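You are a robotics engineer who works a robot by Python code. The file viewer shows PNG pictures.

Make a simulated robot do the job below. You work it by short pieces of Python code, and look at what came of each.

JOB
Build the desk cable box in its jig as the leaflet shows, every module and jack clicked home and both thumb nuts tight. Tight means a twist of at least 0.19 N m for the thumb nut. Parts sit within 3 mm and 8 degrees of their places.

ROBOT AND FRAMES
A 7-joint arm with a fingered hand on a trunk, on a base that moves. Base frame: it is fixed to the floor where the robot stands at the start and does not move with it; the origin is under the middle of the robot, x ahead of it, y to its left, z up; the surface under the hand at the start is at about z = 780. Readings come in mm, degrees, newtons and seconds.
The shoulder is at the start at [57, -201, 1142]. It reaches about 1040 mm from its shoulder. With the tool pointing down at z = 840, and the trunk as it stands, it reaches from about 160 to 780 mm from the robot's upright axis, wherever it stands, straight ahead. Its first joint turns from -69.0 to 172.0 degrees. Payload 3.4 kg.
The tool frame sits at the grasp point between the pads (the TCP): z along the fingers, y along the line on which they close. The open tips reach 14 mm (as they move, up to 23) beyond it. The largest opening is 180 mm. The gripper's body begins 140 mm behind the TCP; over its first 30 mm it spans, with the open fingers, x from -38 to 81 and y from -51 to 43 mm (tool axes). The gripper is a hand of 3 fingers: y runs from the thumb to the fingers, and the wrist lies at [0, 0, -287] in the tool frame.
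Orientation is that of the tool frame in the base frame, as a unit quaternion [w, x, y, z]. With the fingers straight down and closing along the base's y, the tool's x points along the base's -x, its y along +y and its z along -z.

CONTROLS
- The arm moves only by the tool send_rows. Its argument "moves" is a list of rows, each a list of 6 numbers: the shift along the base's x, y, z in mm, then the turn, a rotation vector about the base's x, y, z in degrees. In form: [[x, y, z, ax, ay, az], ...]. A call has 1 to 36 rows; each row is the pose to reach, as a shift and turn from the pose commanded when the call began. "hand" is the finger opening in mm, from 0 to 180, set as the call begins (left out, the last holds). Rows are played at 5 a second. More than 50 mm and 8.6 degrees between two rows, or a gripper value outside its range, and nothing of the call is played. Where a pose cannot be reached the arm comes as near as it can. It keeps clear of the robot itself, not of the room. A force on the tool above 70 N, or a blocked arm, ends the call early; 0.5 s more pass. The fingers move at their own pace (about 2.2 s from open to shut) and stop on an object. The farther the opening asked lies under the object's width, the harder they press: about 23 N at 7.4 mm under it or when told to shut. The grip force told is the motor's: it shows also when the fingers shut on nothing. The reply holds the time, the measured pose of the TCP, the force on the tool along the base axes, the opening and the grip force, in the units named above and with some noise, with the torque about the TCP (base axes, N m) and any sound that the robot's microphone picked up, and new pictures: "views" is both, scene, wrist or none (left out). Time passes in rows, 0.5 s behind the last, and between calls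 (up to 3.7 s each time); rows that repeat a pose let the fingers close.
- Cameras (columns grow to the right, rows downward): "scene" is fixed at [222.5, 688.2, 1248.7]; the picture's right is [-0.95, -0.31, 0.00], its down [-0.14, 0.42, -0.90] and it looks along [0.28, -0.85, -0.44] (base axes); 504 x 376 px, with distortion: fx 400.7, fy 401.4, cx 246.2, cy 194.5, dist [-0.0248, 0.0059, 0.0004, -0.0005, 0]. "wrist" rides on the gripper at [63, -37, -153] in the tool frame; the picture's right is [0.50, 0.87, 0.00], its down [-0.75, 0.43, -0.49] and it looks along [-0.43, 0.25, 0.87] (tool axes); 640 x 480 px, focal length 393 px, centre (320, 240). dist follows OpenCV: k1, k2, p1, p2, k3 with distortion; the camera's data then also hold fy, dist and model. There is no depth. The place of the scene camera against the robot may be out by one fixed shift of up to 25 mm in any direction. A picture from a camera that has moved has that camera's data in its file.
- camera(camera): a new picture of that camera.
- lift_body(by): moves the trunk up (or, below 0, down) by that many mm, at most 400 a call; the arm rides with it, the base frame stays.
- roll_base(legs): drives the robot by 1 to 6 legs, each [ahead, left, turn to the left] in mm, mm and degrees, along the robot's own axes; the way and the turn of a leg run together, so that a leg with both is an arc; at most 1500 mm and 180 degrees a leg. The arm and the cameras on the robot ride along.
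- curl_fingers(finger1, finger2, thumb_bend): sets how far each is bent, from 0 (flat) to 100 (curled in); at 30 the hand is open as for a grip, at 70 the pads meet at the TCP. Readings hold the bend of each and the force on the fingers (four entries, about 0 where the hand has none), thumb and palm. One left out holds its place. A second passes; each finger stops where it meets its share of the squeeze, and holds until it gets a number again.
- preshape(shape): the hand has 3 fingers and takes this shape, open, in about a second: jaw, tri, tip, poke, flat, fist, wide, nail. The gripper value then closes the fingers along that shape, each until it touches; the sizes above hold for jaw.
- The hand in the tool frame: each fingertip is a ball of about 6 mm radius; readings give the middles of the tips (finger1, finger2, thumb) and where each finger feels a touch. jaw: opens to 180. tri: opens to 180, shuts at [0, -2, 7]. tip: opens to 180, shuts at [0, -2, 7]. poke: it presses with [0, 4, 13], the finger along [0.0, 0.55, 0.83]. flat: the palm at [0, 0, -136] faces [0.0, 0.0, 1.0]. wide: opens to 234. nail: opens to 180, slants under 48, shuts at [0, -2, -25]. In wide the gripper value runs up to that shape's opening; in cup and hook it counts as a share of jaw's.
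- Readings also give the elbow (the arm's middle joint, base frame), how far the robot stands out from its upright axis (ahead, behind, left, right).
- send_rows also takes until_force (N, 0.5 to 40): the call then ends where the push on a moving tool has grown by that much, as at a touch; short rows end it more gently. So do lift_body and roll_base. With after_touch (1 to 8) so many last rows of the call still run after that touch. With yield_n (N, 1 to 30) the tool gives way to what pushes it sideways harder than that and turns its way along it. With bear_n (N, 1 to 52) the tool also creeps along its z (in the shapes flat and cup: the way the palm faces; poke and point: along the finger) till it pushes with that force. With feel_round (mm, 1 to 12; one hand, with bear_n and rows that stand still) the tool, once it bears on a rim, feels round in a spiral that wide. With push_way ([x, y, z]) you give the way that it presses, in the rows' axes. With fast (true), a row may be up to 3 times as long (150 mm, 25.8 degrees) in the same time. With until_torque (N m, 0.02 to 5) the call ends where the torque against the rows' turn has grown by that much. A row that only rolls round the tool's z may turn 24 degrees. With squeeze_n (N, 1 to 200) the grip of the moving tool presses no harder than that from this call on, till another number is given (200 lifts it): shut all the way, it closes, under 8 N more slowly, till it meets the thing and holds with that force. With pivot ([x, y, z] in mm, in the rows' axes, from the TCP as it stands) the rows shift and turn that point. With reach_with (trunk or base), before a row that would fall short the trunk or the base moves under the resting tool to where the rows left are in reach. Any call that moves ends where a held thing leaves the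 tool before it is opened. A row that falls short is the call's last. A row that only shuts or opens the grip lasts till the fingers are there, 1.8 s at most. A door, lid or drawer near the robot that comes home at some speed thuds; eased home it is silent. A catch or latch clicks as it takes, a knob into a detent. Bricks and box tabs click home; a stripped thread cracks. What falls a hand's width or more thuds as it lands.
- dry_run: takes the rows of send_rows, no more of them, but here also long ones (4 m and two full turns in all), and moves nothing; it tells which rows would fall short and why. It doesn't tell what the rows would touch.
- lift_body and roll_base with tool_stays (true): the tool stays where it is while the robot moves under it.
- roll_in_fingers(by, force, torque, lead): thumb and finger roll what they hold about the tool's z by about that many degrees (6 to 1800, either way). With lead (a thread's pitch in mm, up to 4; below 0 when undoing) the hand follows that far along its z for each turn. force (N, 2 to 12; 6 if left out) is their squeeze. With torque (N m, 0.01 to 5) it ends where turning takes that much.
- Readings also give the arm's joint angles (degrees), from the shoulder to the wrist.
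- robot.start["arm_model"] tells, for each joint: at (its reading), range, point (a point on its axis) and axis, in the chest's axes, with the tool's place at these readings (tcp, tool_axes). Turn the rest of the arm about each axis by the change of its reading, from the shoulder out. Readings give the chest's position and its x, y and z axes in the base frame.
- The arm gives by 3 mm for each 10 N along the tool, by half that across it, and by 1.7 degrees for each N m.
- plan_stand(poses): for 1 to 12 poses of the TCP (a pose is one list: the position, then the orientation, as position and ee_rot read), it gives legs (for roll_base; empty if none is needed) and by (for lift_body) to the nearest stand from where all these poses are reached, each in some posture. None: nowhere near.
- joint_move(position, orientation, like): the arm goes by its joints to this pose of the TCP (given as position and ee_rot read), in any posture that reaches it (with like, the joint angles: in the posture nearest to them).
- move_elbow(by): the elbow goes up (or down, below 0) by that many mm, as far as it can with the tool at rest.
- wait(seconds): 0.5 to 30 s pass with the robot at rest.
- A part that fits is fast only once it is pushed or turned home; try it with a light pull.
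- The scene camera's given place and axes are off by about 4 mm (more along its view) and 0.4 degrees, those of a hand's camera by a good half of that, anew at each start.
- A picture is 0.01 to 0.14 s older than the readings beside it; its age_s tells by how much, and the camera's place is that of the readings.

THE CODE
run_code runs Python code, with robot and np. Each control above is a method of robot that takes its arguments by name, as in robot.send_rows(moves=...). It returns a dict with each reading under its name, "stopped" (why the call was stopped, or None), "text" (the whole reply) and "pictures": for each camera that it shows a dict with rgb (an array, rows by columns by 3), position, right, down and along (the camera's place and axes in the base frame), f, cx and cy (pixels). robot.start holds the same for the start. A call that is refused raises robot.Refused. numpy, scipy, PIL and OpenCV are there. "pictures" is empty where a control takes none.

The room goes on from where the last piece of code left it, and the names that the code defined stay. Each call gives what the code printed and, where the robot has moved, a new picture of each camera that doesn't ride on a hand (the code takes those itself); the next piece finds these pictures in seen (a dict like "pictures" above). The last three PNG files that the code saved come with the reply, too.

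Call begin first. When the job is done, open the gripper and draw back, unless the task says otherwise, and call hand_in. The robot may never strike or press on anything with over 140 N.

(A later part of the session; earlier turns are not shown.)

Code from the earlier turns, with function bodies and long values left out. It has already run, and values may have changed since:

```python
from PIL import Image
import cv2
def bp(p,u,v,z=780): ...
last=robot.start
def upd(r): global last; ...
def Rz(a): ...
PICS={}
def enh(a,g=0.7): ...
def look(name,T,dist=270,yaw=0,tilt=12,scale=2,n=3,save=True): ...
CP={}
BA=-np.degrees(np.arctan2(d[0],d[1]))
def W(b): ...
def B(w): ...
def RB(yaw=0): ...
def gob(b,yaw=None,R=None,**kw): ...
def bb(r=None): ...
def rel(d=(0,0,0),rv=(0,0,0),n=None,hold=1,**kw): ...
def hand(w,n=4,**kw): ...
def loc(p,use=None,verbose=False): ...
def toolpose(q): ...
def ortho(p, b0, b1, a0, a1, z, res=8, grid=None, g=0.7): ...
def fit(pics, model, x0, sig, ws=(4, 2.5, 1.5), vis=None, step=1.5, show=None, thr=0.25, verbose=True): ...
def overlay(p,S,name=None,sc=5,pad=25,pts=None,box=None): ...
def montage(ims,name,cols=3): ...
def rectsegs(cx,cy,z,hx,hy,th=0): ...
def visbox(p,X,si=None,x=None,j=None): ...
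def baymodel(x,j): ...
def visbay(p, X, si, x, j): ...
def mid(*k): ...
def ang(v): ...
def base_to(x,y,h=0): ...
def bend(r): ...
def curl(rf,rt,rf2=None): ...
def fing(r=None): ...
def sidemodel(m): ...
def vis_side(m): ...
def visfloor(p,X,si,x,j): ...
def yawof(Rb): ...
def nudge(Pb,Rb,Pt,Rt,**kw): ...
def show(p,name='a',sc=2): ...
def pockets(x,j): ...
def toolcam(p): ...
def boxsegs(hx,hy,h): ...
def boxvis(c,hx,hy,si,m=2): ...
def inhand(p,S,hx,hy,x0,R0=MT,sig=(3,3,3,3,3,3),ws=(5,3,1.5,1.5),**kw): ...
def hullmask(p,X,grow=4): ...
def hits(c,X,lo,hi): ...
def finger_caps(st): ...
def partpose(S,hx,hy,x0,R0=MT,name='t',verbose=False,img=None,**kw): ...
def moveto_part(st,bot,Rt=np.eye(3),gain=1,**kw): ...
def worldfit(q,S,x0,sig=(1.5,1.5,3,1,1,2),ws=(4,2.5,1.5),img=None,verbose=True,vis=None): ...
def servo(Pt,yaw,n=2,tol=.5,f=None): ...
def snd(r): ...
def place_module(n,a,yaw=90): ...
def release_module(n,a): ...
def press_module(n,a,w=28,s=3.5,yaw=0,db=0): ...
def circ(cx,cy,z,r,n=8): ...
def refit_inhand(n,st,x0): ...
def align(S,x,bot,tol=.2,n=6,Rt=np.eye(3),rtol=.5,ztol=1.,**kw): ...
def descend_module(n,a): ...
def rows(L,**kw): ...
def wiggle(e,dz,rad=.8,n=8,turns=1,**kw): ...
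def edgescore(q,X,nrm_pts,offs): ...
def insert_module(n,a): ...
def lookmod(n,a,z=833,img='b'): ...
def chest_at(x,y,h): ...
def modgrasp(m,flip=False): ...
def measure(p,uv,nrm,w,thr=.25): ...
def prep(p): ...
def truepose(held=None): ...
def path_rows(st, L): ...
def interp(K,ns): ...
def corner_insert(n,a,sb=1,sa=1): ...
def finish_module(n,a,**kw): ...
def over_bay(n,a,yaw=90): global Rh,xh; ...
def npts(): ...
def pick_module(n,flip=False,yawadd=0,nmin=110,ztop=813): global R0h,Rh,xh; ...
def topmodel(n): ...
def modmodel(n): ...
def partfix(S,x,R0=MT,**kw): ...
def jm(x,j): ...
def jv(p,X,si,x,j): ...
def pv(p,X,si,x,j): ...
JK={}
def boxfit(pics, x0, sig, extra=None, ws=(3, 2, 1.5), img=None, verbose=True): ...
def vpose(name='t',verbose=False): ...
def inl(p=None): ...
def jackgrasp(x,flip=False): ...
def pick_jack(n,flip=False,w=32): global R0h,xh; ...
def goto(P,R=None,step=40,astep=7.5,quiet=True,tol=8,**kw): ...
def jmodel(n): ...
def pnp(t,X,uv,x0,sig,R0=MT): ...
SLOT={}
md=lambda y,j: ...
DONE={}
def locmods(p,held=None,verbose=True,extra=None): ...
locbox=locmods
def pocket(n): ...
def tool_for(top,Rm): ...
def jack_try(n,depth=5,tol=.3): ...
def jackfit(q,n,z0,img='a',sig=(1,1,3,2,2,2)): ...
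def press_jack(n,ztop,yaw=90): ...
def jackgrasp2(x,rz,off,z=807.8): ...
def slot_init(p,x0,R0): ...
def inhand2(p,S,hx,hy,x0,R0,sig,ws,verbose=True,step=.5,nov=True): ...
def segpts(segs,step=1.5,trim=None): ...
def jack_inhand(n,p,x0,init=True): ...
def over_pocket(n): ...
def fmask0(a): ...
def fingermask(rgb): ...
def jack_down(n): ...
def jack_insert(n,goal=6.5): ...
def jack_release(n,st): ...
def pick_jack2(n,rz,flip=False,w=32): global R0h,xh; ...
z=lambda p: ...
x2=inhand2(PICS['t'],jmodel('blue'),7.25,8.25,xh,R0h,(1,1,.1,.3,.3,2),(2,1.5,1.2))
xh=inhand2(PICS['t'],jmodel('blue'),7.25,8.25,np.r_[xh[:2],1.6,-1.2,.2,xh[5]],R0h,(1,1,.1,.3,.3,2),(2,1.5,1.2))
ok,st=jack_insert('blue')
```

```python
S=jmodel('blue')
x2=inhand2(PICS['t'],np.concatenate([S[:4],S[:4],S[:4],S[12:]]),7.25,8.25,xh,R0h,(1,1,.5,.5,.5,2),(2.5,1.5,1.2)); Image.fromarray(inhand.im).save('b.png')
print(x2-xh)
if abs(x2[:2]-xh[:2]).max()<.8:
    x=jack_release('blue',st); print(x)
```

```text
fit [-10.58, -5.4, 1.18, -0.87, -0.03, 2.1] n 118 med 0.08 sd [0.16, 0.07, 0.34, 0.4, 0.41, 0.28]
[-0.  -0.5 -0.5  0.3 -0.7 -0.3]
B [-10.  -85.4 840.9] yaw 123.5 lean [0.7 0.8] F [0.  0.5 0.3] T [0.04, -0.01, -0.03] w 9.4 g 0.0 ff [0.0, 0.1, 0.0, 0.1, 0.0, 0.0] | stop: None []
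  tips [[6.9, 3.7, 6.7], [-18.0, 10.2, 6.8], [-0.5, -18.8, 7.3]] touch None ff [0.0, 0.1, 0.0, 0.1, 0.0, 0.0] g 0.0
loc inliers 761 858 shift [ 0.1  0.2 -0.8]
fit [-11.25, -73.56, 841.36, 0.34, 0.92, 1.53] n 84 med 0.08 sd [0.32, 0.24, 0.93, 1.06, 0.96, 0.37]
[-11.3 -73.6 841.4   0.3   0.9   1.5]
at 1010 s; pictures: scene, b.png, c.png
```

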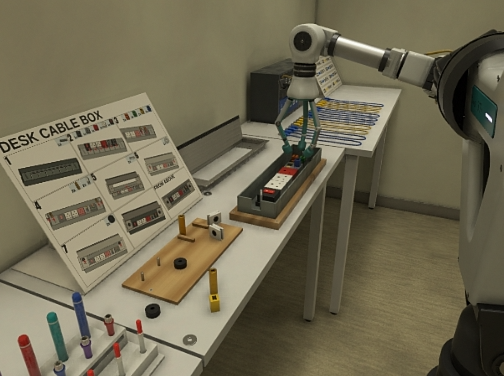

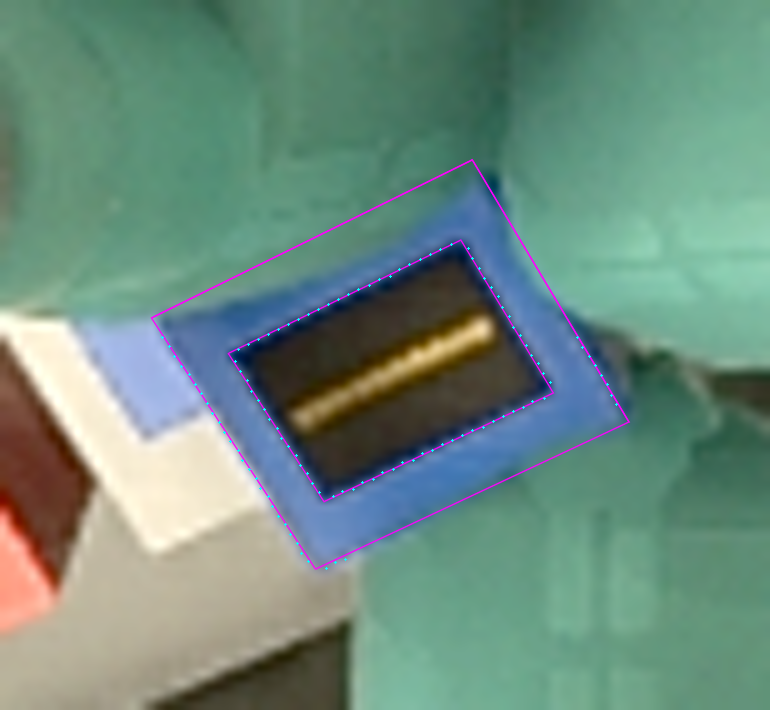

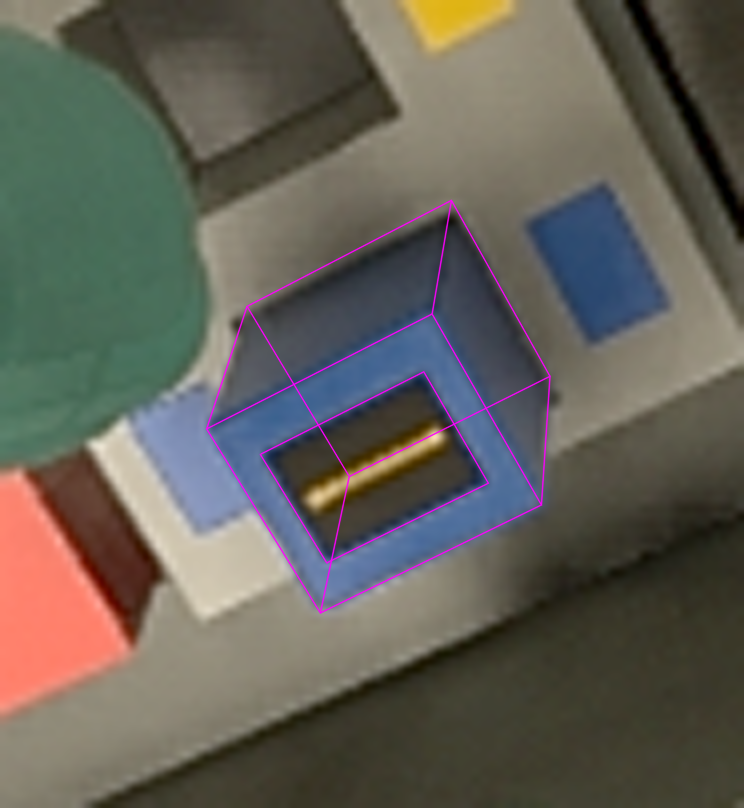

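```python
print(press_jack('blue',840.5,90)); print(DONE)
```

```text
tips [[2.9, 2.8, 7.5], [-5.5, 3.1, 6.5], [-0.6, -4.3, 6.5]] touch None ff [0.0, 0.1, 0.0, 0.0, 0.1, 0.0] g 12.0
servo [-11.1 -73.6 858.9]
B [-12.4 -74.2 854.9] yaw 90.2 lean [-0.2  0.2] F [0.1 0.2 1.3] T [0.01, 0.0, 0.02] w 0.0 g 12.0 ff [0.0, 0.0, 0.1, 0.0, 0.0, 0.0] | stop: stopped in row 7: the force on the tool changed by as much as was asked; the commanded pose now lies on the row's line, as far along as the tool got []
  tips [[2.9, 2.8, 7.5], [-5.5, 3.1, 6.5], [-0.6, -4.3, 6.5]] touch None ff [0.0, 0.0, 0.1, 0.0, 0.0, 0.0] g 12.0
  z 855.3 [-0.6 -0.1  2.3] []
  z 854.8 [-1.  -2.   4.4] []
  z 852.4 [-1.1 -0.2  3.6] []
  z 851.9 [-1.4 -0.6  4.7] []
  z 850.9 [-1.1 -1.4  6.2] []
  z 850.5 [-1.8 -0.9  8.3] []
  z 849.2 [-1.5 -1.5 10. ] []
  z 848.8 [-1.1 -1.4  8.9] []
  z 845.2 [-1.6 -2.4  9. ] ['heard: snap']
  z 844.9 [-2.3 -1.7 12.1] []
  tips [[2.8, 3.1, 7.0], [-5.0, 3.1, 7.4], [0.4, -4.1, 5.8]] touch None ff [0.0, 0.0, 0.0, 0.1, 0.1, 0.0] g 11.9
fit [-11.41, -73.31, 831.24, 0.61, 0.72, 1.67] n 82 med 0.13 sd [0.17, 0.31, 1.05, 1.15, 1.42, 0.41]
True
{'green': array([ -11.2, -123. ,  834.4,   -1.8,    1.4,    1.2]), 'orange': array([  11.3, -122.3,  831. ,    0. ,    0.7,   -0. ]), 'blue': array([-11.4, -73.3, 831.2,   0.6,   0.7,   1.7])}
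at 1033 s; pictures: scene, a.png
```

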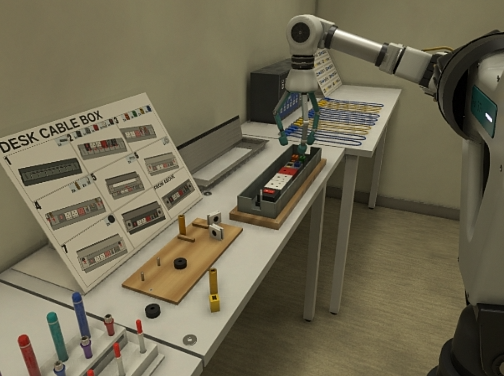

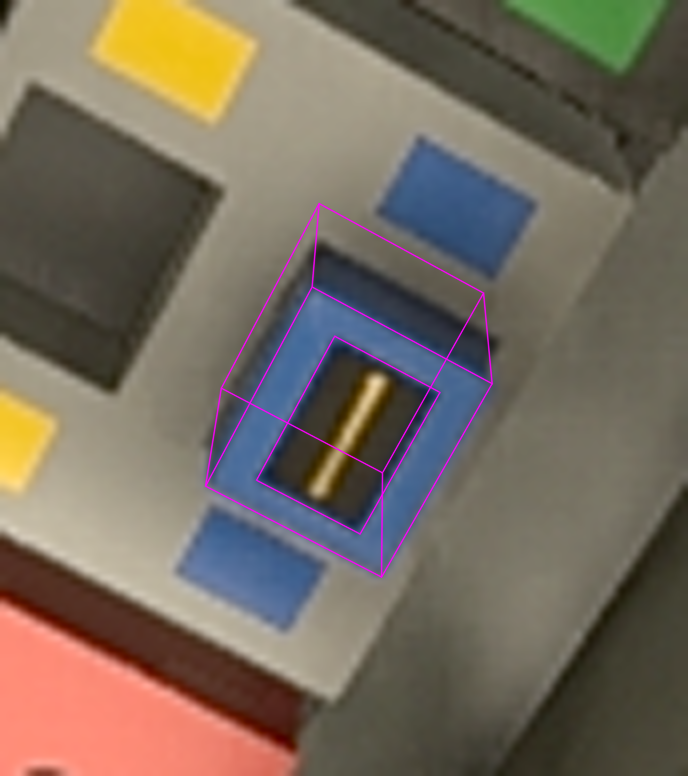

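```python
gob([-10,-73,930],70); gob([-20,330,930],70)
base_to(15,380); bb()
gob([-55,505,915],68.7)
q,Pb,Rb=vpose(verbose=True); print(Pb)
x=boxfit([q],np.r_[JK['yellow'],805,7.25,8.25,24],[2,2,4,.02,.02,.02,.02],ws=(7,4,2,1.5),img='c'); print(npts())
show(q); CP['F1']=q
```

```text
base [13.5, 373.5, 0.3] None [-35.7 471.4 926.8]
B [-35.7 471.4 926.8] yaw 70.5 lean [-0.1  0.1] F [ 0.5 -1.4  0.3] T [0.05, -0.05, -0.01] w 59.8 g 0.1 ff [0.0, 0.0, 0.0, 0.0, 0.0, 0.1] | stop: None []
[-56.2 515.1 917.8]
fit [-53.22, 504.46, 35.67, 805.0, 7.24, 8.25, 24.0] n 105 med 0.59 sd [0.06, 0.09, 0.51, 0.02, 0.02, 0.02, 0.02]
105
at 1042 s; pictures: scene, c.png, a.png
```

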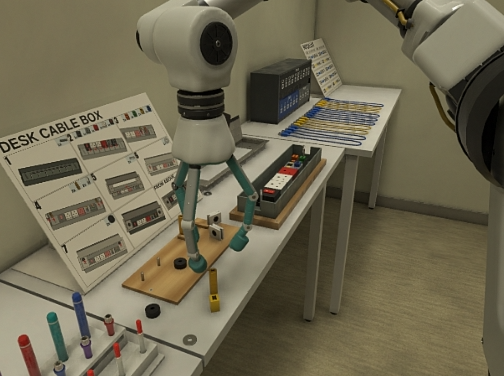

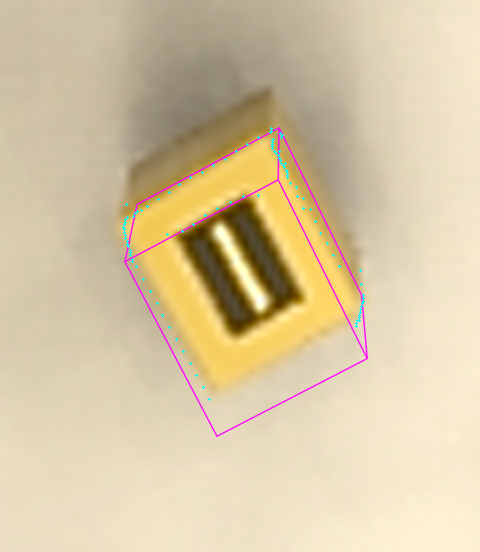

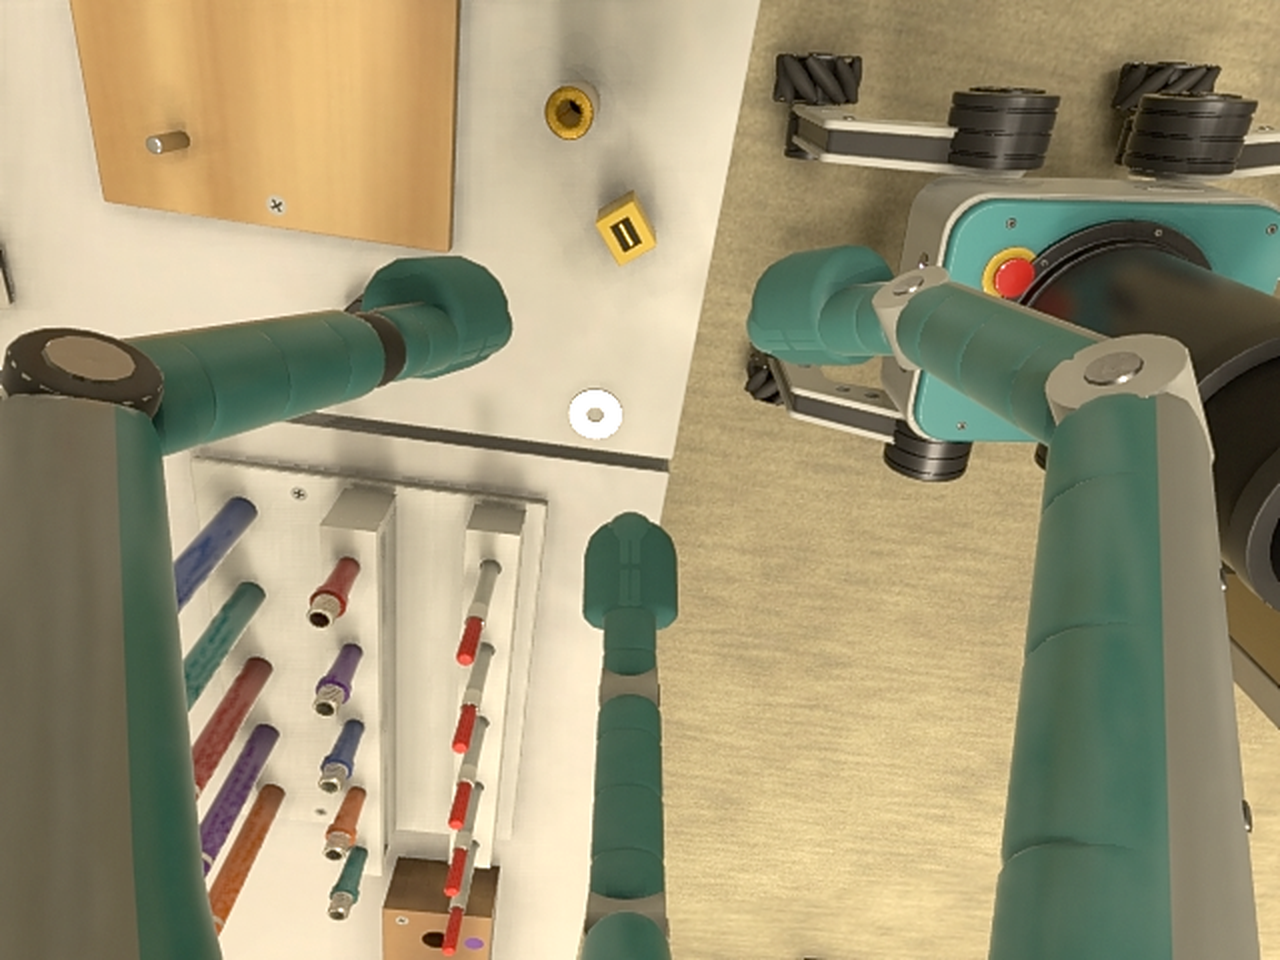

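```python
bb(); print(last['robot x, y, heading'])
q,Pb,Rb=vpose(verbose=True); print(Pb); bb(); print(last['robot x, y, heading'])
print(B(bp(q,626/2,233/2,805)), B(bp(q,570/2,112/2,831)), B(bp(q,595/2,413/2,782)), B(bp(q,277/2,205/2,787)), JK['yellow'])
```

```text
B [-56.9 514.7 917.2] yaw 68.6 lean [-0.  -0.3] F [0.1 0.2 0.2] T [0.02, -0.03, 0.0] w 59.8 g 0.0 ff [0.1, 0.1, 0.0, 0.1, 0.0, 0.0] | stop: None []
[14.4, 372.5, 0.7]
[-56.2 519.5 918.6]
B [-56.6 519.5 918.5] yaw 68.5 lean [ 0.  -0.4] F [-0.1  0.9  0.6] T [-0.01, 0.01, -0.02] w 59.8 g 0.0 ff [0.0, 0.0, 0.1, 0.0, 0.1, 0.1] | stop: None []
[13.5, 374.1, 0.4]
[-51.9 504.7 805. ] [-31.1 468.5 831. ] [-49.8 582.5 782. ] [ 71.  517.3 787. ] [-52.  505.5  38.7]
at 1043 s; pictures: scene
```

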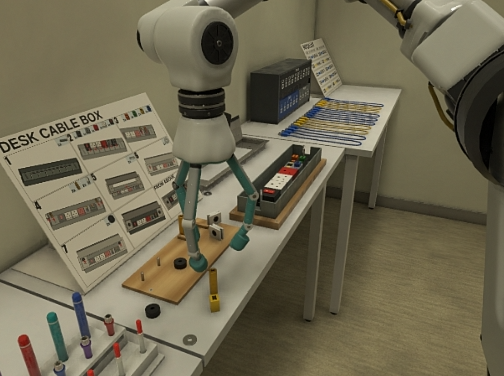

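```python
q,Pb,Rb=vpose(verbose=True); print(Pb); CP['F1']=q
x=boxfit([q],np.r_[JK['yellow'],805,7.25,8.25,24],[3,3,4,.02,.02,.02,.02],ws=(7,4,2,1.5),img='c'); print(npts())
Image.fromarray(ortho(q,-100,60,440,620,805,res=5,grid=10)).save('a.png')
```

```text
[-56.1 512.3 917.4]
fit [-53.07, 507.69, 37.18, 805.0, 7.28, 8.27, 24.0] n 143 med 0.19 sd [0.03, 0.05, 0.28, 0.02, 0.02, 0.02, 0.02]
143
at 1044 s; pictures: scene, c.png, a.png
```

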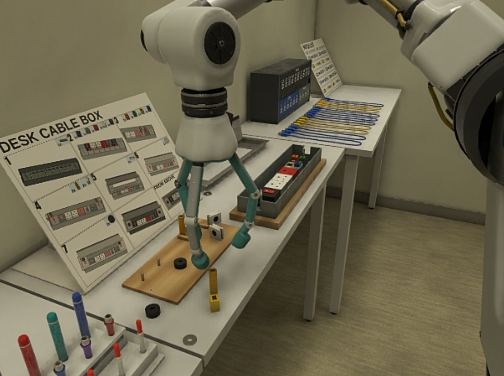

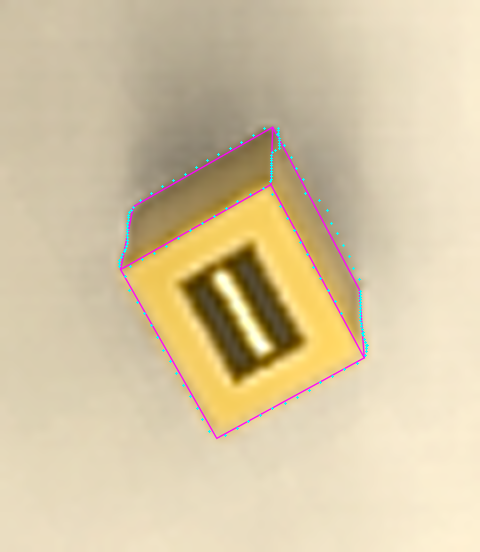

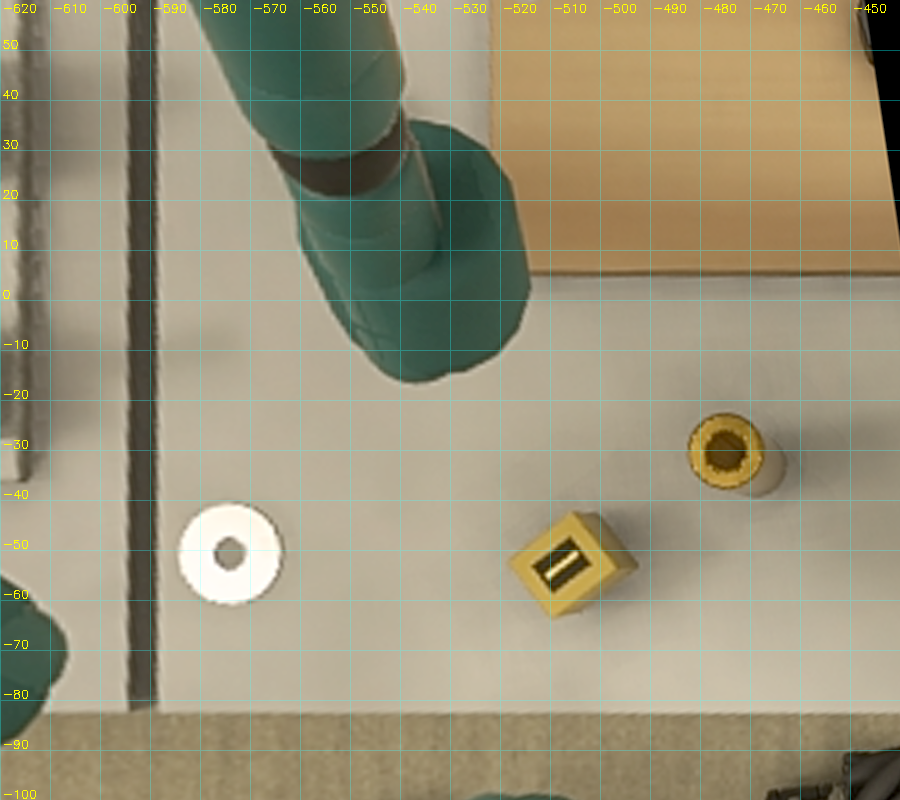

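```python
for i in range(10):
    r=upd(robot.wait(seconds=0.5)); print(r['time_s'],B(r['position']),r['robot x, y, heading'],r['chest position'],r['joint angles'])
```

```text
1044.0 [-55.6 513.1 918. ] [13.0, 375.4, 0.4] [52.6, 370.4, 1153.6] [-41.8, 135.0, 48.0, 121.1, -69.6, 68.6, 90.2]
1044.5 [-56.  514.  918.2] [11.0, 373.2, 0.7] [52.7, 369.9, 1153.6] [-41.8, 135.3, 48.2, 121.0, -69.5, 68.5, 90.4]
1045.0 [-55.9 513.5 918.1] [11.0, 373.1, 0.7] [52.7, 370.0, 1153.6] [-41.8, 135.2, 48.1, 121.1, -69.6, 68.6, 90.3]
1045.5 [-56.2 512.4 918.4] [11.0, 373.0, 0.7] [52.7, 369.9, 1153.6] [-41.8, 135.1, 48.1, 121.1, -69.6, 68.6, 90.3]
1046.1 [-56.2 512.4 918.4] [11.0, 373.0, 0.7] [51.1, 369.5, 1153.8] [-41.8, 135.2, 48.1, 121.1, -69.6, 68.6, 90.3]
1046.6 [-56.2 512.4 918.4] [11.0, 373.0, 0.7] [51.1, 369.5, 1153.8] [-41.8, 135.2, 48.1, 121.0, -69.6, 68.6, 90.3]
1047.1 [-56.2 512.4 918.4] [11.0, 373.0, 0.7] [51.1, 369.4, 1153.8] [-41.8, 135.2, 48.1, 121.0, -69.6, 68.6, 90.3]
1047.6 [-56.2 512.5 918.4] [11.0, 373.0, 0.7] [51.1, 369.5, 1153.8] [-41.8, 135.2, 48.1, 121.0, -69.6, 68.6, 90.3]
1048.1 [-56.2 512.5 918.4] [11.0, 373.0, 0.7] [51.1, 369.5, 1153.8] [-41.8, 135.2, 48.1, 121.0, -69.6, 68.6, 90.3]
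1048.6 [-56.2 512.4 918.4] [11.0, 373.0, 0.7] [51.1, 369.5, 1153.8] [-41.8, 135.2, 48.1, 121.0, -69.6, 68.6, 90.3]
at 1049 s; pictures: scene
```

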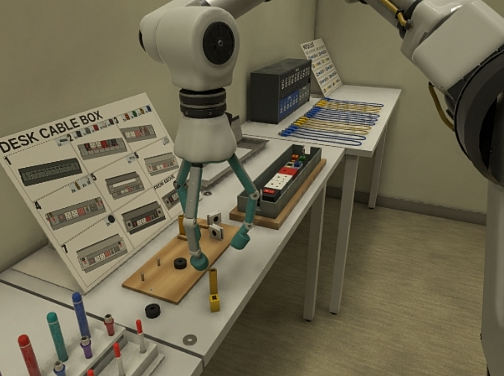

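```python
def settle(n=12):
    h=[]
    for i in range(n):
        r=upd(robot.wait(seconds=0.8)); h.append(r['position'])
        if len(h)>=3 and np.ptp(h[-3:],axis=0).max()<.5: break
    return i
def base_to(x,y,h=0):
    bx,by,bh=last['robot x, y, heading']; d=Rz(-bh)@np.array([x-bx,y-by,0])
    r=upd(robot.roll_base(legs=[[float(d[0]),float(d[1]),float(h-bh)]])); st=r['stopped']
    upd(robot.wait(seconds=1.5)); rel([0,0,3],n=2,hold=3); k=settle(); print('base',last['robot x, y, heading'],st,B(last['position']),k)
JK['yellow']=np.array([-52.7,506.5,37.5])
ok=pick_jack2('yellow',120,flip=True,w=30); print(ok)
```

```text
fit [-52.62, 505.09, -142.85, 805.0, 7.27, 8.25, 24.0] n 115 med 0.19 sd [0.03, 0.04, 0.22, 0.02, 0.02, 0.02, 0.02]
B [-60.2 501.8 807.1] yaw 66.9 lean [-0.3 -0.1] F [-0.1  0.5 -0.3] T [0.04, 0.0, 0.02] w 30.5 g 0.1 ff [0.0, 0.0, 0.0, 0.0, 0.0, 0.0] | stop: None []
[-1.1  1.  -1.1] 133
[-0.3 -0.1 -0.3] 136
B [-57.  501.5 807.6] yaw 67.8 lean [0. 0.] F [ 0.1 -0.3 -0.4] T [0.0, -0.02, -0.01] w 13.8 g 11.6 ff [7.4, 8.6, 0.0, 0.1, 8.8, 0.0] | stop: None []
  tips [[2.4, 0.9, 5.5], [-11.6, 8.5, 7.3], [-0.3, -13.8, 5.4]] touch [[-1.4, -0.9, 6.2], [-11.3, 3.8, 7.1], [-1.9, -9.8, 5.8]] ff [7.4, 8.6, 0.0, 0.1, 8.8, 0.0] g 11.6
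expected [-6.63, -3.94, 2.53, -0.12, -0.03, 0.04]
B [-57.  499.5 908.4] yaw 67.8 lean [0.1 0.1] F [-0.   1.   0.1] T [-0.05, -0.04, 0.02] w 13.8 g 12.0 ff [7.9, 10.8, 0.0, 0.0, 10.5, 0.1] | stop: None []
  tips [[2.4, 0.9, 5.5], [-11.6, 6.9, 7.0], [-0.4, -13.1, 6.1]] touch [[-1.9, -0.9, 6.6], [-10.2, 3.8, 7.0], [-2.0, -10.2, 5.5]] ff [7.9, 10.8, 0.0, 0.0, 10.5, 0.1] g 12.0
slot [-8.3 -4.1  1.2 -0.1 -0.  -2.6] half sizes [3.3 4.8]
fit [-8.27, -4.32, 1.39, -0.71, 2.44, -0.16] n 136 med 0.34 sd [0.12, 0.06, 0.27, 0.26, 0.26, 0.23]
fit [-8.2, -4.38, 1.21, -1.57, 3.54, -0.63] n 139 med 0.25 sd [0.12, 0.06, 0.26, 0.23, 0.19, 0.27]
True
at 1062 s; pictures: scene, c.png, b.png
```

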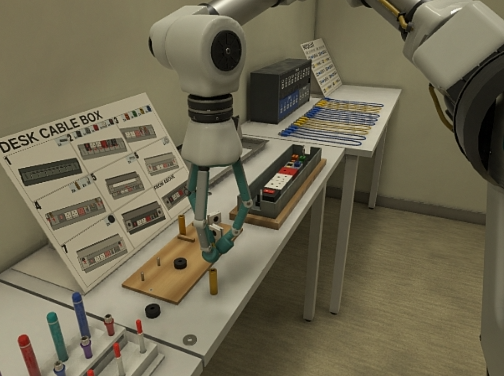

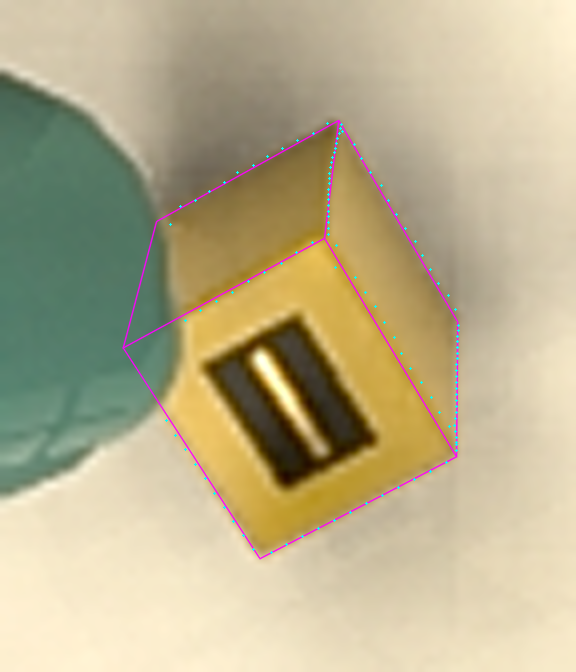

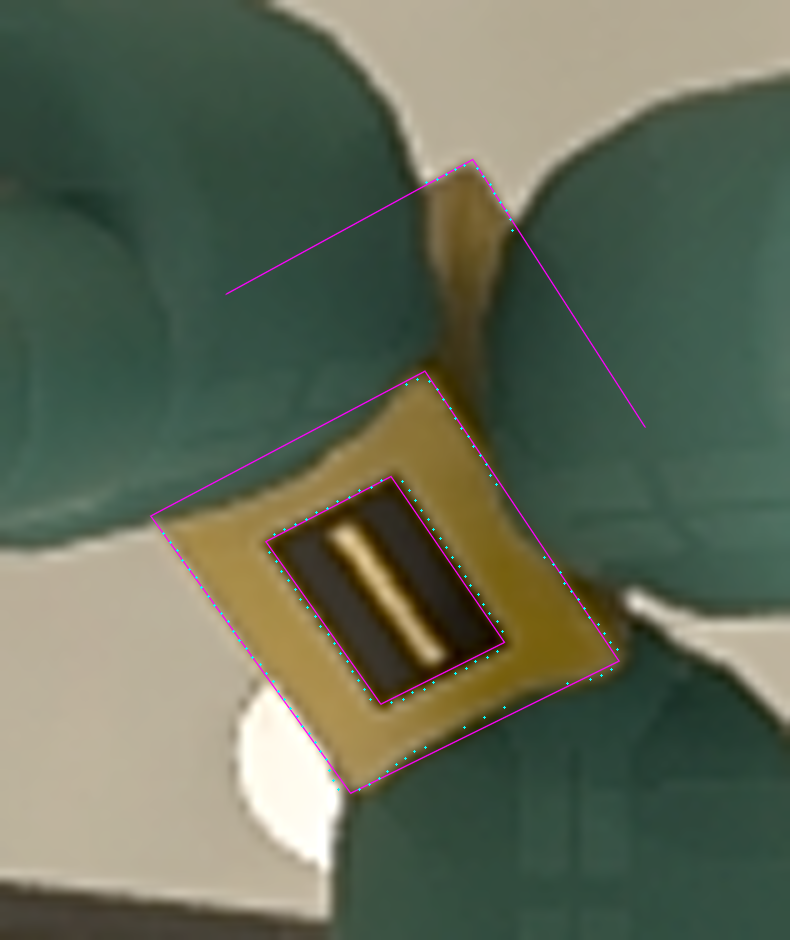

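```python
SLOT['yellow']=rectsegs(0,0,.3,3.5,5.0)
xh=jack_inhand('yellow',PICS['h'],xh,init=False)
gob([-20,490,920],100)
base_to(15,215)
st=over_pocket('yellow')
xh=jack_inhand('yellow',PICS['t'],xh,init=False); fing()
```

```text
fit [-8.4, -4.24, 1.6, -0.95, 3.82, -0.14] n 143 med 0.11 sd [0.11, 0.05, 0.24, 0.2, 0.17, 0.21]
fit [-8.44, -4.2, 1.63, -1.03, 3.82, -0.26] n 141 med 0.09 sd [0.12, 0.05, 0.25, 0.21, 0.18, 0.24]
base [18.6, 219.6, -0.0] None [ -1.4 330.5 922. ] 3
[ 11.5 -73.3 822.2] [ 21.  -72.6 892.2] -149.42311943007442
loc inliers 613 676 shift [ 0.1  1.6 -0. ]
top [12.02, -74.79, 891.54] bot [12.11, -74.77, 867.54] rot [0.05, -0.2, 0.55] | tcp [ 21.5 -74.1 892.6] read [ 21.3 -74.3 892.4]
fit [-8.61, -5.13, 1.74, -1.32, 2.04, 0.69] n 142 med 0.14 sd [0.11, 0.05, 0.24, 0.22, 0.19, 0.22]
fit [-8.55, -5.17, 1.6, -1.44, 1.97, 0.55] n 133 med 0.13 sd [0.12, 0.05, 0.27, 0.24, 0.22, 0.25]
  tips [[2.5, 0.4, 6.6], [-12.4, 5.7, 6.1], [-0.8, -14.1, 5.9]] touch [[-1.8, -2.4, 5.5], [-11.0, 2.8, 6.0], [-1.9, -10.9, 6.3]] ff [6.2, 12.8, 0.0, 0.1, 13.1, 0.0] g 12.0
at 1082 s; pictures: scene, a.png, b.png
```

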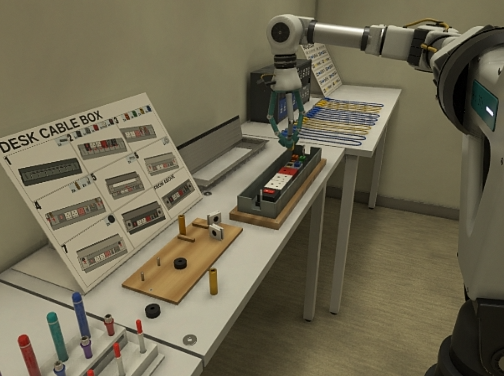

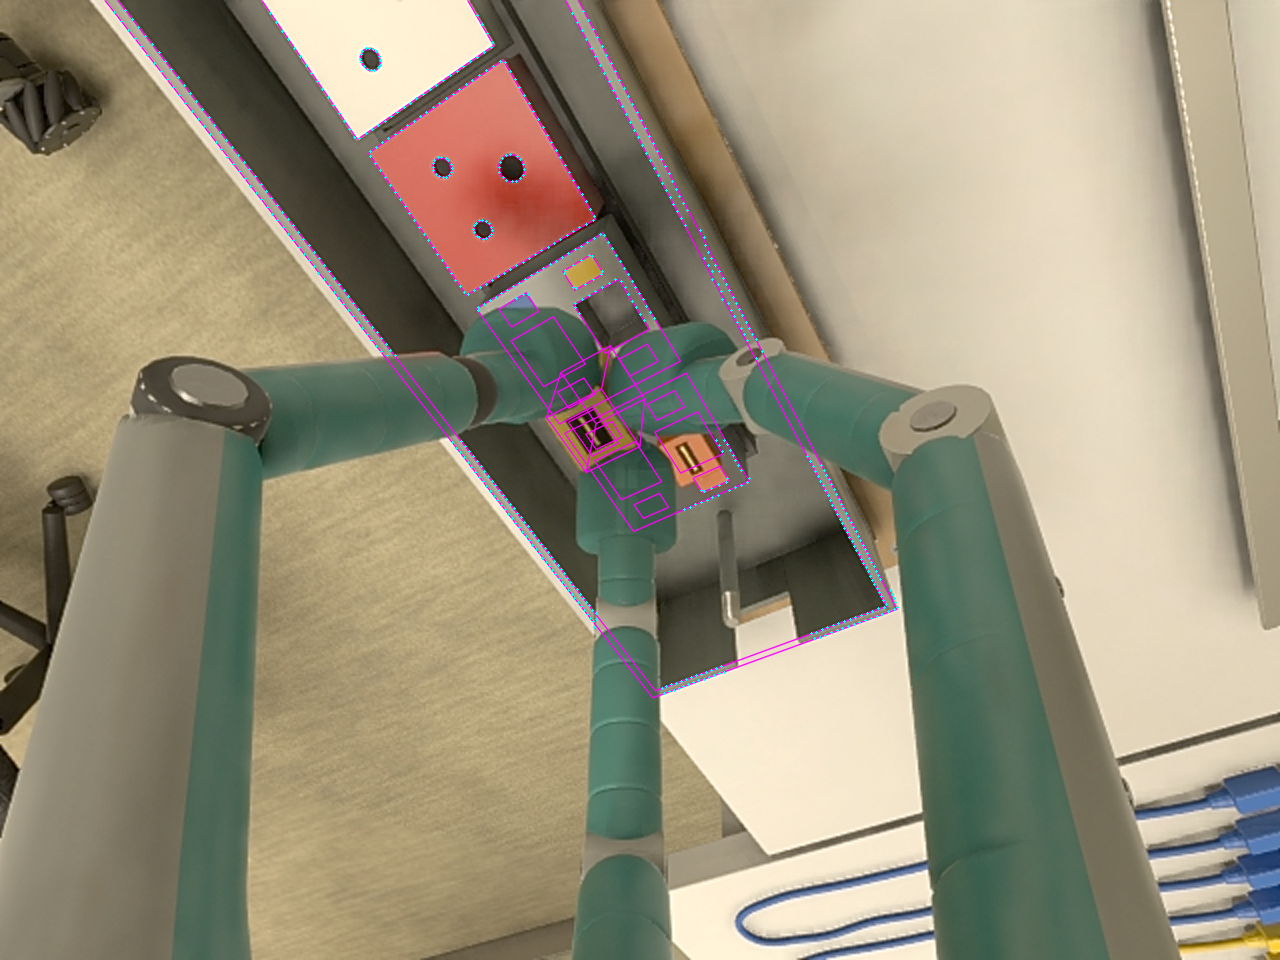

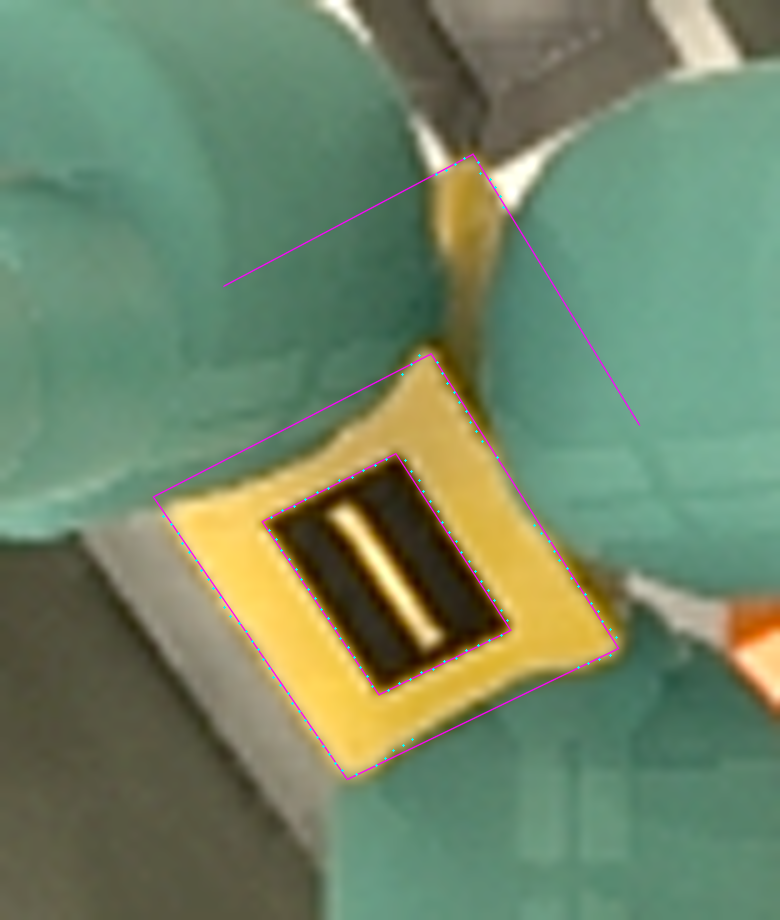

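```python
ok=jack_down('yellow'); print(ok)
x0=xh.copy(); xh=jack_inhand('yellow',PICS['t'],xh,init=False); fing()
if ok:
    ok,st=jack_insert('yellow'); print(ok)
```

```text
top [11.44, -74.03, 891.58] bot [10.94, -74.56, 867.6] rot [-1.26, 1.19, -0.24] | tcp [ 21.5 -74.2 892.6] read [ 21.3 -74.4 892.4]
top [12.34, -73.23, 865.47] bot [12.34, -73.22, 841.47] rot [0.03, -0.01, 0.61] | tcp [ 22.4 -73.2 866.6] read [ 21.4 -73.4 865.9]
top [11.61, -73.57, 858.0] bot [11.64, -73.55, 834.0] rot [0.06, -0.06, 1.16] | tcp [ 21.7 -73.5 859.2] read [ 22.2 -73.9 858.9]
top [11.01, -73.52, 851.73] bot [11.03, -73.61, 827.73] rot [-0.21, -0.04, 0.77] | tcp [ 21.1 -73.5 852.9] read [ 21.2 -74.3 852.4]
True
fit [-8.51, -5.15, 1.5, -1.24, 2.41, 0.58] n 139 med 0.11 sd [0.11, 0.05, 0.25, 0.22, 0.2, 0.22]
fit [-8.41, -5.2, 1.31, -1.31, 2.36, 0.51] n 138 med 0.10 sd [0.12, 0.05, 0.26, 0.24, 0.23, 0.24]
  tips [[2.5, 0.4, 6.6], [-12.4, 5.7, 6.1], [-0.8, -14.1, 5.9]] touch [[-1.8, -2.1, 5.9], [-11.2, 2.5, 5.6], [-2.7, -11.2, 5.9]] ff [6.1, 12.9, 0.0, 0.0, 12.9, 0.0] g 11.5
top [11.1, -73.94, 851.38] bot [11.22, -73.89, 827.38] rot [0.11, -0.29, 0.78] | tcp [ 21.  -74.  852.3] read [ 21.2 -74.5 852.1]
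top [10.9, -72.94, 847.57] bot [11.03, -72.9, 823.57] rot [0.09, -0.31, 0.79] | tcp [ 20.8 -73.  848.5] read [ 19.8 -74.1 849.4]
top [11.64, -73.65, 848.25] bot [11.76, -73.61, 824.25] rot [0.08, -0.28, 0.78] | tcp [ 21.6 -73.7 849.1] read [ 21.7 -74.4 848.8]
top [11.62, -73.63, 848.22] bot [11.73, -73.59, 824.22] rot [0.09, -0.28, 0.78] | tcp [ 21.6 -73.7 849.1] read [ 21.7 -74.4 848.8]
top [10.79, -72.89, 847.69] bot [10.91, -72.86, 823.69] rot [0.07, -0.28, 0.8] | tcp [ 20.7 -73.  848.6] read [ 21.  -73.4 848.8]
top [10.83, -72.91, 847.74] bot [10.95, -72.88, 823.74] rot [0.07, -0.29, 0.8] | tcp [ 20.8 -73.  848.6] read [ 21.  -73.5 848.8]
top [11.73, -73.03, 848.04] bot [11.83, -73.0, 824.04] rot [0.07, -0.26, 0.79] | tcp [ 21.7 -73.1 848.9] read [ 21.1 -73.8 849.7]
B [ 22.8 -72.9 844. ] yaw -148.6 lean [-2.4  0. ] F [0.5 0.7 0.9] T [0.0, -0.01, 0.0] w 13.9 g 8.6 ff [3.8, 9.4, 0.1, 0.0, 9.6, 0.0] | stop: None []
top [11.72, -73.33, 842.39] bot [11.85, -73.29, 818.39] rot [0.1, -0.31, 0.79] | tcp [ 21.7 -73.4 843.3] read [ 22.5 -73.  844. ]
mean F [0.47, -0.2, 0.81]
fit [-8.32, -4.87, 1.04, -0.02, 2.09, 0.38] n 186 med 0.12 sd [0.16, 0.07, 0.34, 0.35, 0.37, 0.19]
B [ 22.6 -73.9 840.4] yaw -148.6 lean [-2.4  0. ] F [0.5 1.2 3.9] T [0.03, 0.02, -0.02] w 14.2 g 12.0 ff [6.9, 12.5, 0.1, 0.0, 13.8, 0.1] | stop: None []
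  tips [[1.2, 0.1, 6.6], [-13.5, 7.3, 5.9], [-0.8, -14.1, 5.9]] touch [[-2.3, -0.7, 6.4], [-10.6, 4.3, 5.3], [-1.9, -11.0, 6.5]] ff [6.9, 12.5, 0.1, 0.0, 13.8, 0.1] g 12.0
top [11.94, -73.66, 840.15] bot [12.06, -73.6, 816.15] rot [0.12, -0.31, 0.8] | tcp [ 21.9 -73.7 841. ] read [ 22.6 -73.9 840.4]
True
at 1101 s; pictures: scene, b.png
```

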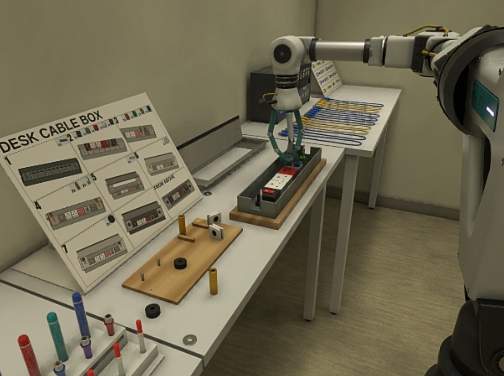

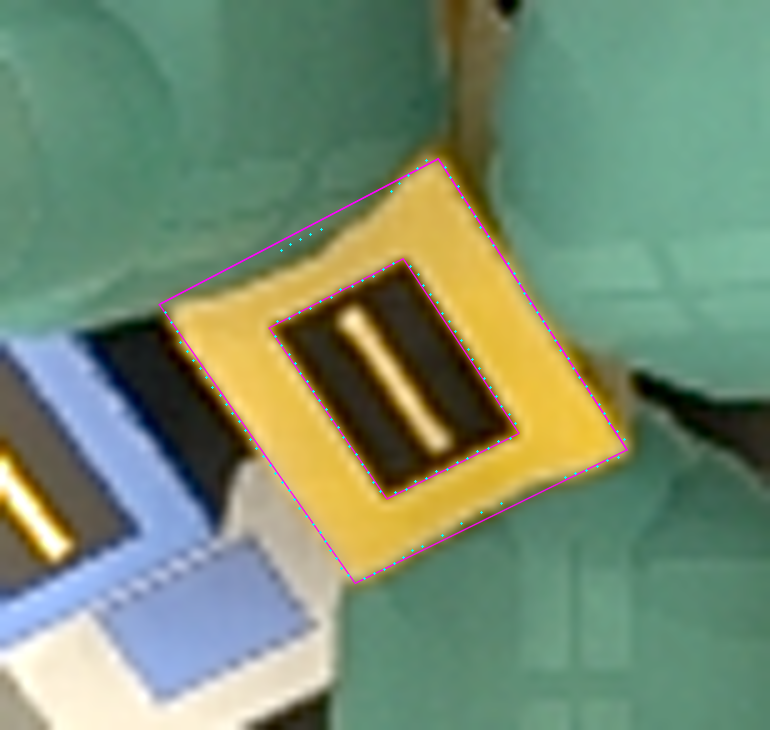

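```python
x=jack_release('yellow',st); print(x)
c,th=pocket('yellow')
if abs(x[:2]-c[:2]).max()<1.3 and x[2]<843:
    print(press_jack('yellow',840.5,180)); print(DONE)
```

```text
B [ 22.  -74.2 839.3] yaw -148.6 lean [-2.4  0. ] F [ 0.1  0.2 -0.5] T [0.02, -0.02, 0.03] w 7.5 g 0.2 ff [0.2, 0.0, 0.0, 0.1, 0.0, 0.1] | stop: None []
  tips [[6.1, 3.0, 7.0], [-16.3, 8.4, 6.5], [0.4, -18.1, 6.7]] touch None ff [0.2, 0.0, 0.0, 0.1, 0.0, 0.1] g 0.2
loc inliers 684 784 shift [-1.1  0.7 -0.2]
fit [11.51, -74.35, 840.3, 1.45, 1.05, 0.56] n 78 med 0.09 sd [0.26, 0.31, 0.9, 0.87, 1.03, 0.36]
[ 11.5 -74.3 840.3   1.4   1.    0.6]
  tips [[5.6, 2.9, 6.6], [-2.5, 4.1, 7.3], [0.0, -3.4, 7.6]] touch None ff [0.1, 0.0, 0.1, 0.1, 0.0, 0.1] g 12.5
servo [ 10.5 -73.8 858. ]
B [  9.2 -74.2 855. ] yaw 179.9 lean [0. 0.] F [-0.3  1.1 -0.6] T [0.0, -0.02, -0.01] w 0.0 g 12.1 ff [0.1, 0.0, 0.1, 0.0, 0.0, 0.0] | stop: stopped in row 6: the force on the tool changed by as much as was asked; the commanded pose now lies on the row's line, as far along as the tool got []
  tips [[5.6, 2.9, 6.6], [-3.0, 2.4, 7.4], [0.0, -3.4, 7.6]] touch None ff [0.1, 0.0, 0.1, 0.0, 0.0, 0.0] g 12.1
  z 854.6 [-0.9 -1.6  3.6] []
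  z 853.4 [-1.7 -0.3  4.1] []
  z 852.5 [-1.6 -1.6  4.8] []
  z 851.2 [-1.5 -0.6  6.5] []
  z 850.3 [-2.1  0.1  7.6] []
  z 849.9 [-1.2 -1.5  9.5] []
  z 849.0 [-2.4 -1.1 11. ] []
  z 846.4 [-0.9 -1.   7.8] ['heard: snap']
  z 846.0 [-0.7 -1.6  7.1] []
  tips [[5.6, 2.9, 6.6], [-3.9, 4.5, 6.8], [0.2, -2.8, 6.9]] touch None ff [0.1, 0.0, 0.0, 0.0, 0.0, 0.0] g 11.9
fit [11.08, -73.07, 832.19, 0.09, 0.59, 0.59] n 78 med 0.06 sd [0.27, 0.15, 0.95, 1.33, 1.06, 0.41]
True
{'green': array([ -11.2, -123. ,  834.4,   -1.8,    1.4,    1.2]), 'orange': array([  11.3, -122.3,  831. ,    0. ,    0.7,   -0. ]), 'blue': array([-11.4, -73.3, 831.2,   0.6,   0.7,   1.7]), 'yellow': array([ 11.1, -73.1, 832.2,   0.1,   0.6,   0.6])}
at 1125 s; pictures: scene, c.png, a.png
```

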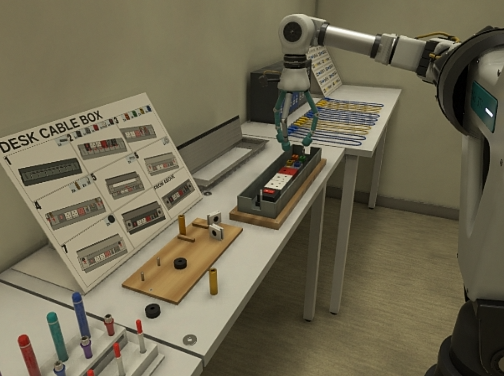

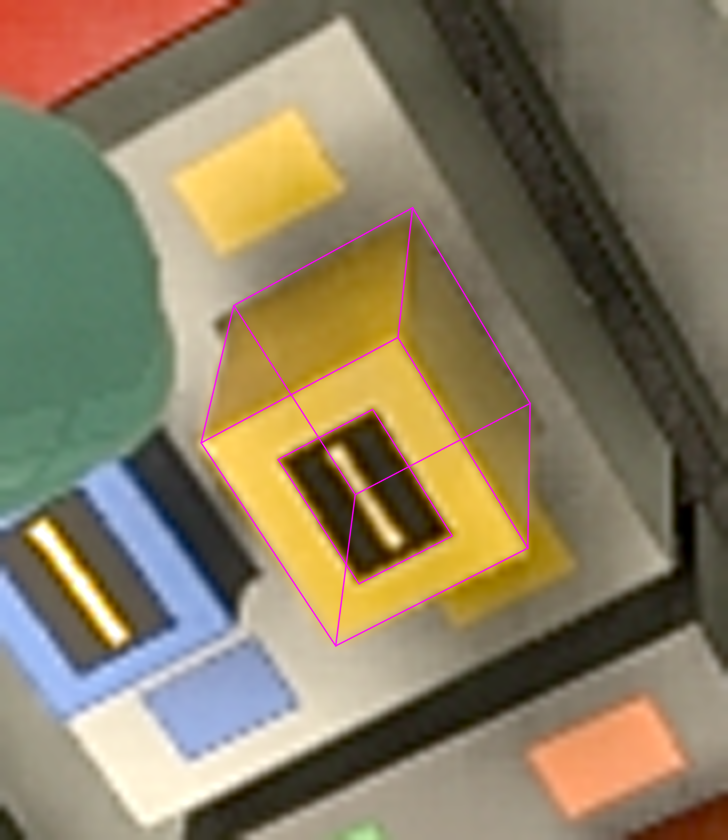

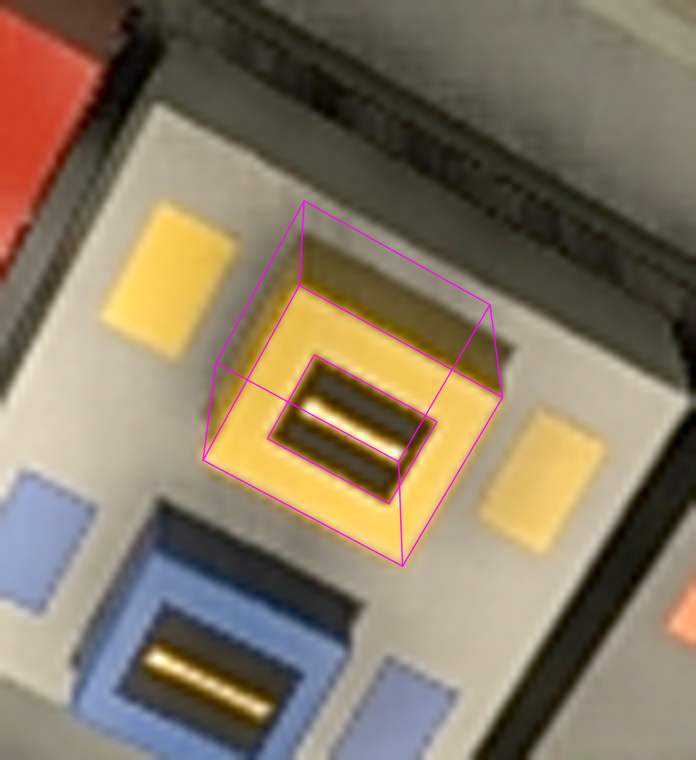

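```python
print(list(PICS.keys()), list(CP.keys()))
hand(170,8)
def view(name,T,dist,yaw,tilt):
    p=look(name,W(T),dist,BA+yaw,tilt,save=False)
    if p is None: return None
    q=locbox(p); q['state']=p['state']; CP[name]=q; return q
gob([10,-73,930],150)
view('G1',[0,-140,825],290,150,30)
view('G2',[0,-140,825],290,90,30)
view('G3',[0,-150,825],290,30,30)
montage([cv2.resize(enh(CP[n]['rgb'],.8),None,fx=1.5,fy=1.5) for n in ('G1','G2','G3')],'a',2)
for n in ('green','orange','blue','yellow'):
    print(n); jackfit([CP[k] for k in ('G1','G2','G3')],n,832,img=None)
```

```text
['w1', 'w2', 'L0', 'L1', 'L2', 'A1', 'A2', 'A3', 'B1', 'B2', 'B3', 'C1', 'C2', 'C3', 'C4', 'C5', 'C6', 'D0', 'D1', 'D2', 'D3', 'D4', 'D5', 'D6', 'D7', 'D8', 'D9', 'D10', 'D11', 'D12', 'D13', 'E0', 'E1', 'E2', 'E3', 'E4', 'E5', 'E6', 'E7', 't', 'h', 's1_', 's2_', 'V0', 'V1', 'V2', 'V3', 'V4', 'V5', 'V6'] ['A2', 'A3', 'B1', 'B2', 'B3', 'C1', 'C2', 'C3', 'C4', 'C5', 'C6', 'L2', 'D0', 'D1', 'D2', 'D3', 'D4', 'D5', 'D6', 'D7', 'D8', 'D9', 'D10', 'D11', 'D12', 'D13', 't', 'E0', 'E1', 'E2', 'E3', 'E4', 'E5', 'E6', 'E7', 'A1', 's1_', 's2_', 'V0', 'V1', 'V2', 'V3', 'V4', 'V5', 'V6', 'F1']
G1 tcp [ 477.9 -437.3  924.5] tipmin 916.0
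loc inliers 1041 1112 shift [0.6 0.5 1. ]
G2 tcp [ 435.8 -493.9  920.6] tipmin 916.0
loc inliers 1429 1484 shift [-1.1 -0.7  0.2]
G3 tcp [ 365.  -494.4  925.1] tipmin 916.0
loc inliers 1403 1420 shift [-0.2 -0.8  0.7]
green
fit [-11.54, -122.38, 831.91, 0.42, 1.26, 1.24] n 238 med 0.13 sd [0.03, 0.04, 0.06, 0.48, 0.53, 0.27]
orange
fit [11.48, -122.31, 831.8, 0.57, 0.57, -0.22] n 228 med 0.11 sd [0.03, 0.04, 0.06, 0.46, 0.52, 0.27]
blue
fit [-11.34, -73.61, 831.96, 0.73, 1.04, 1.39] n 233 med 0.14 sd [0.03, 0.05, 0.06, 0.42, 0.48, 0.32]
yellow
fit [11.15, -73.14, 832.4, 0.96, -0.28, 0.53] n 233 med 0.14 sd [0.03, 0.05, 0.06, 0.42, 0.52, 0.31]
at 1137 s; pictures: scene, a.png
```

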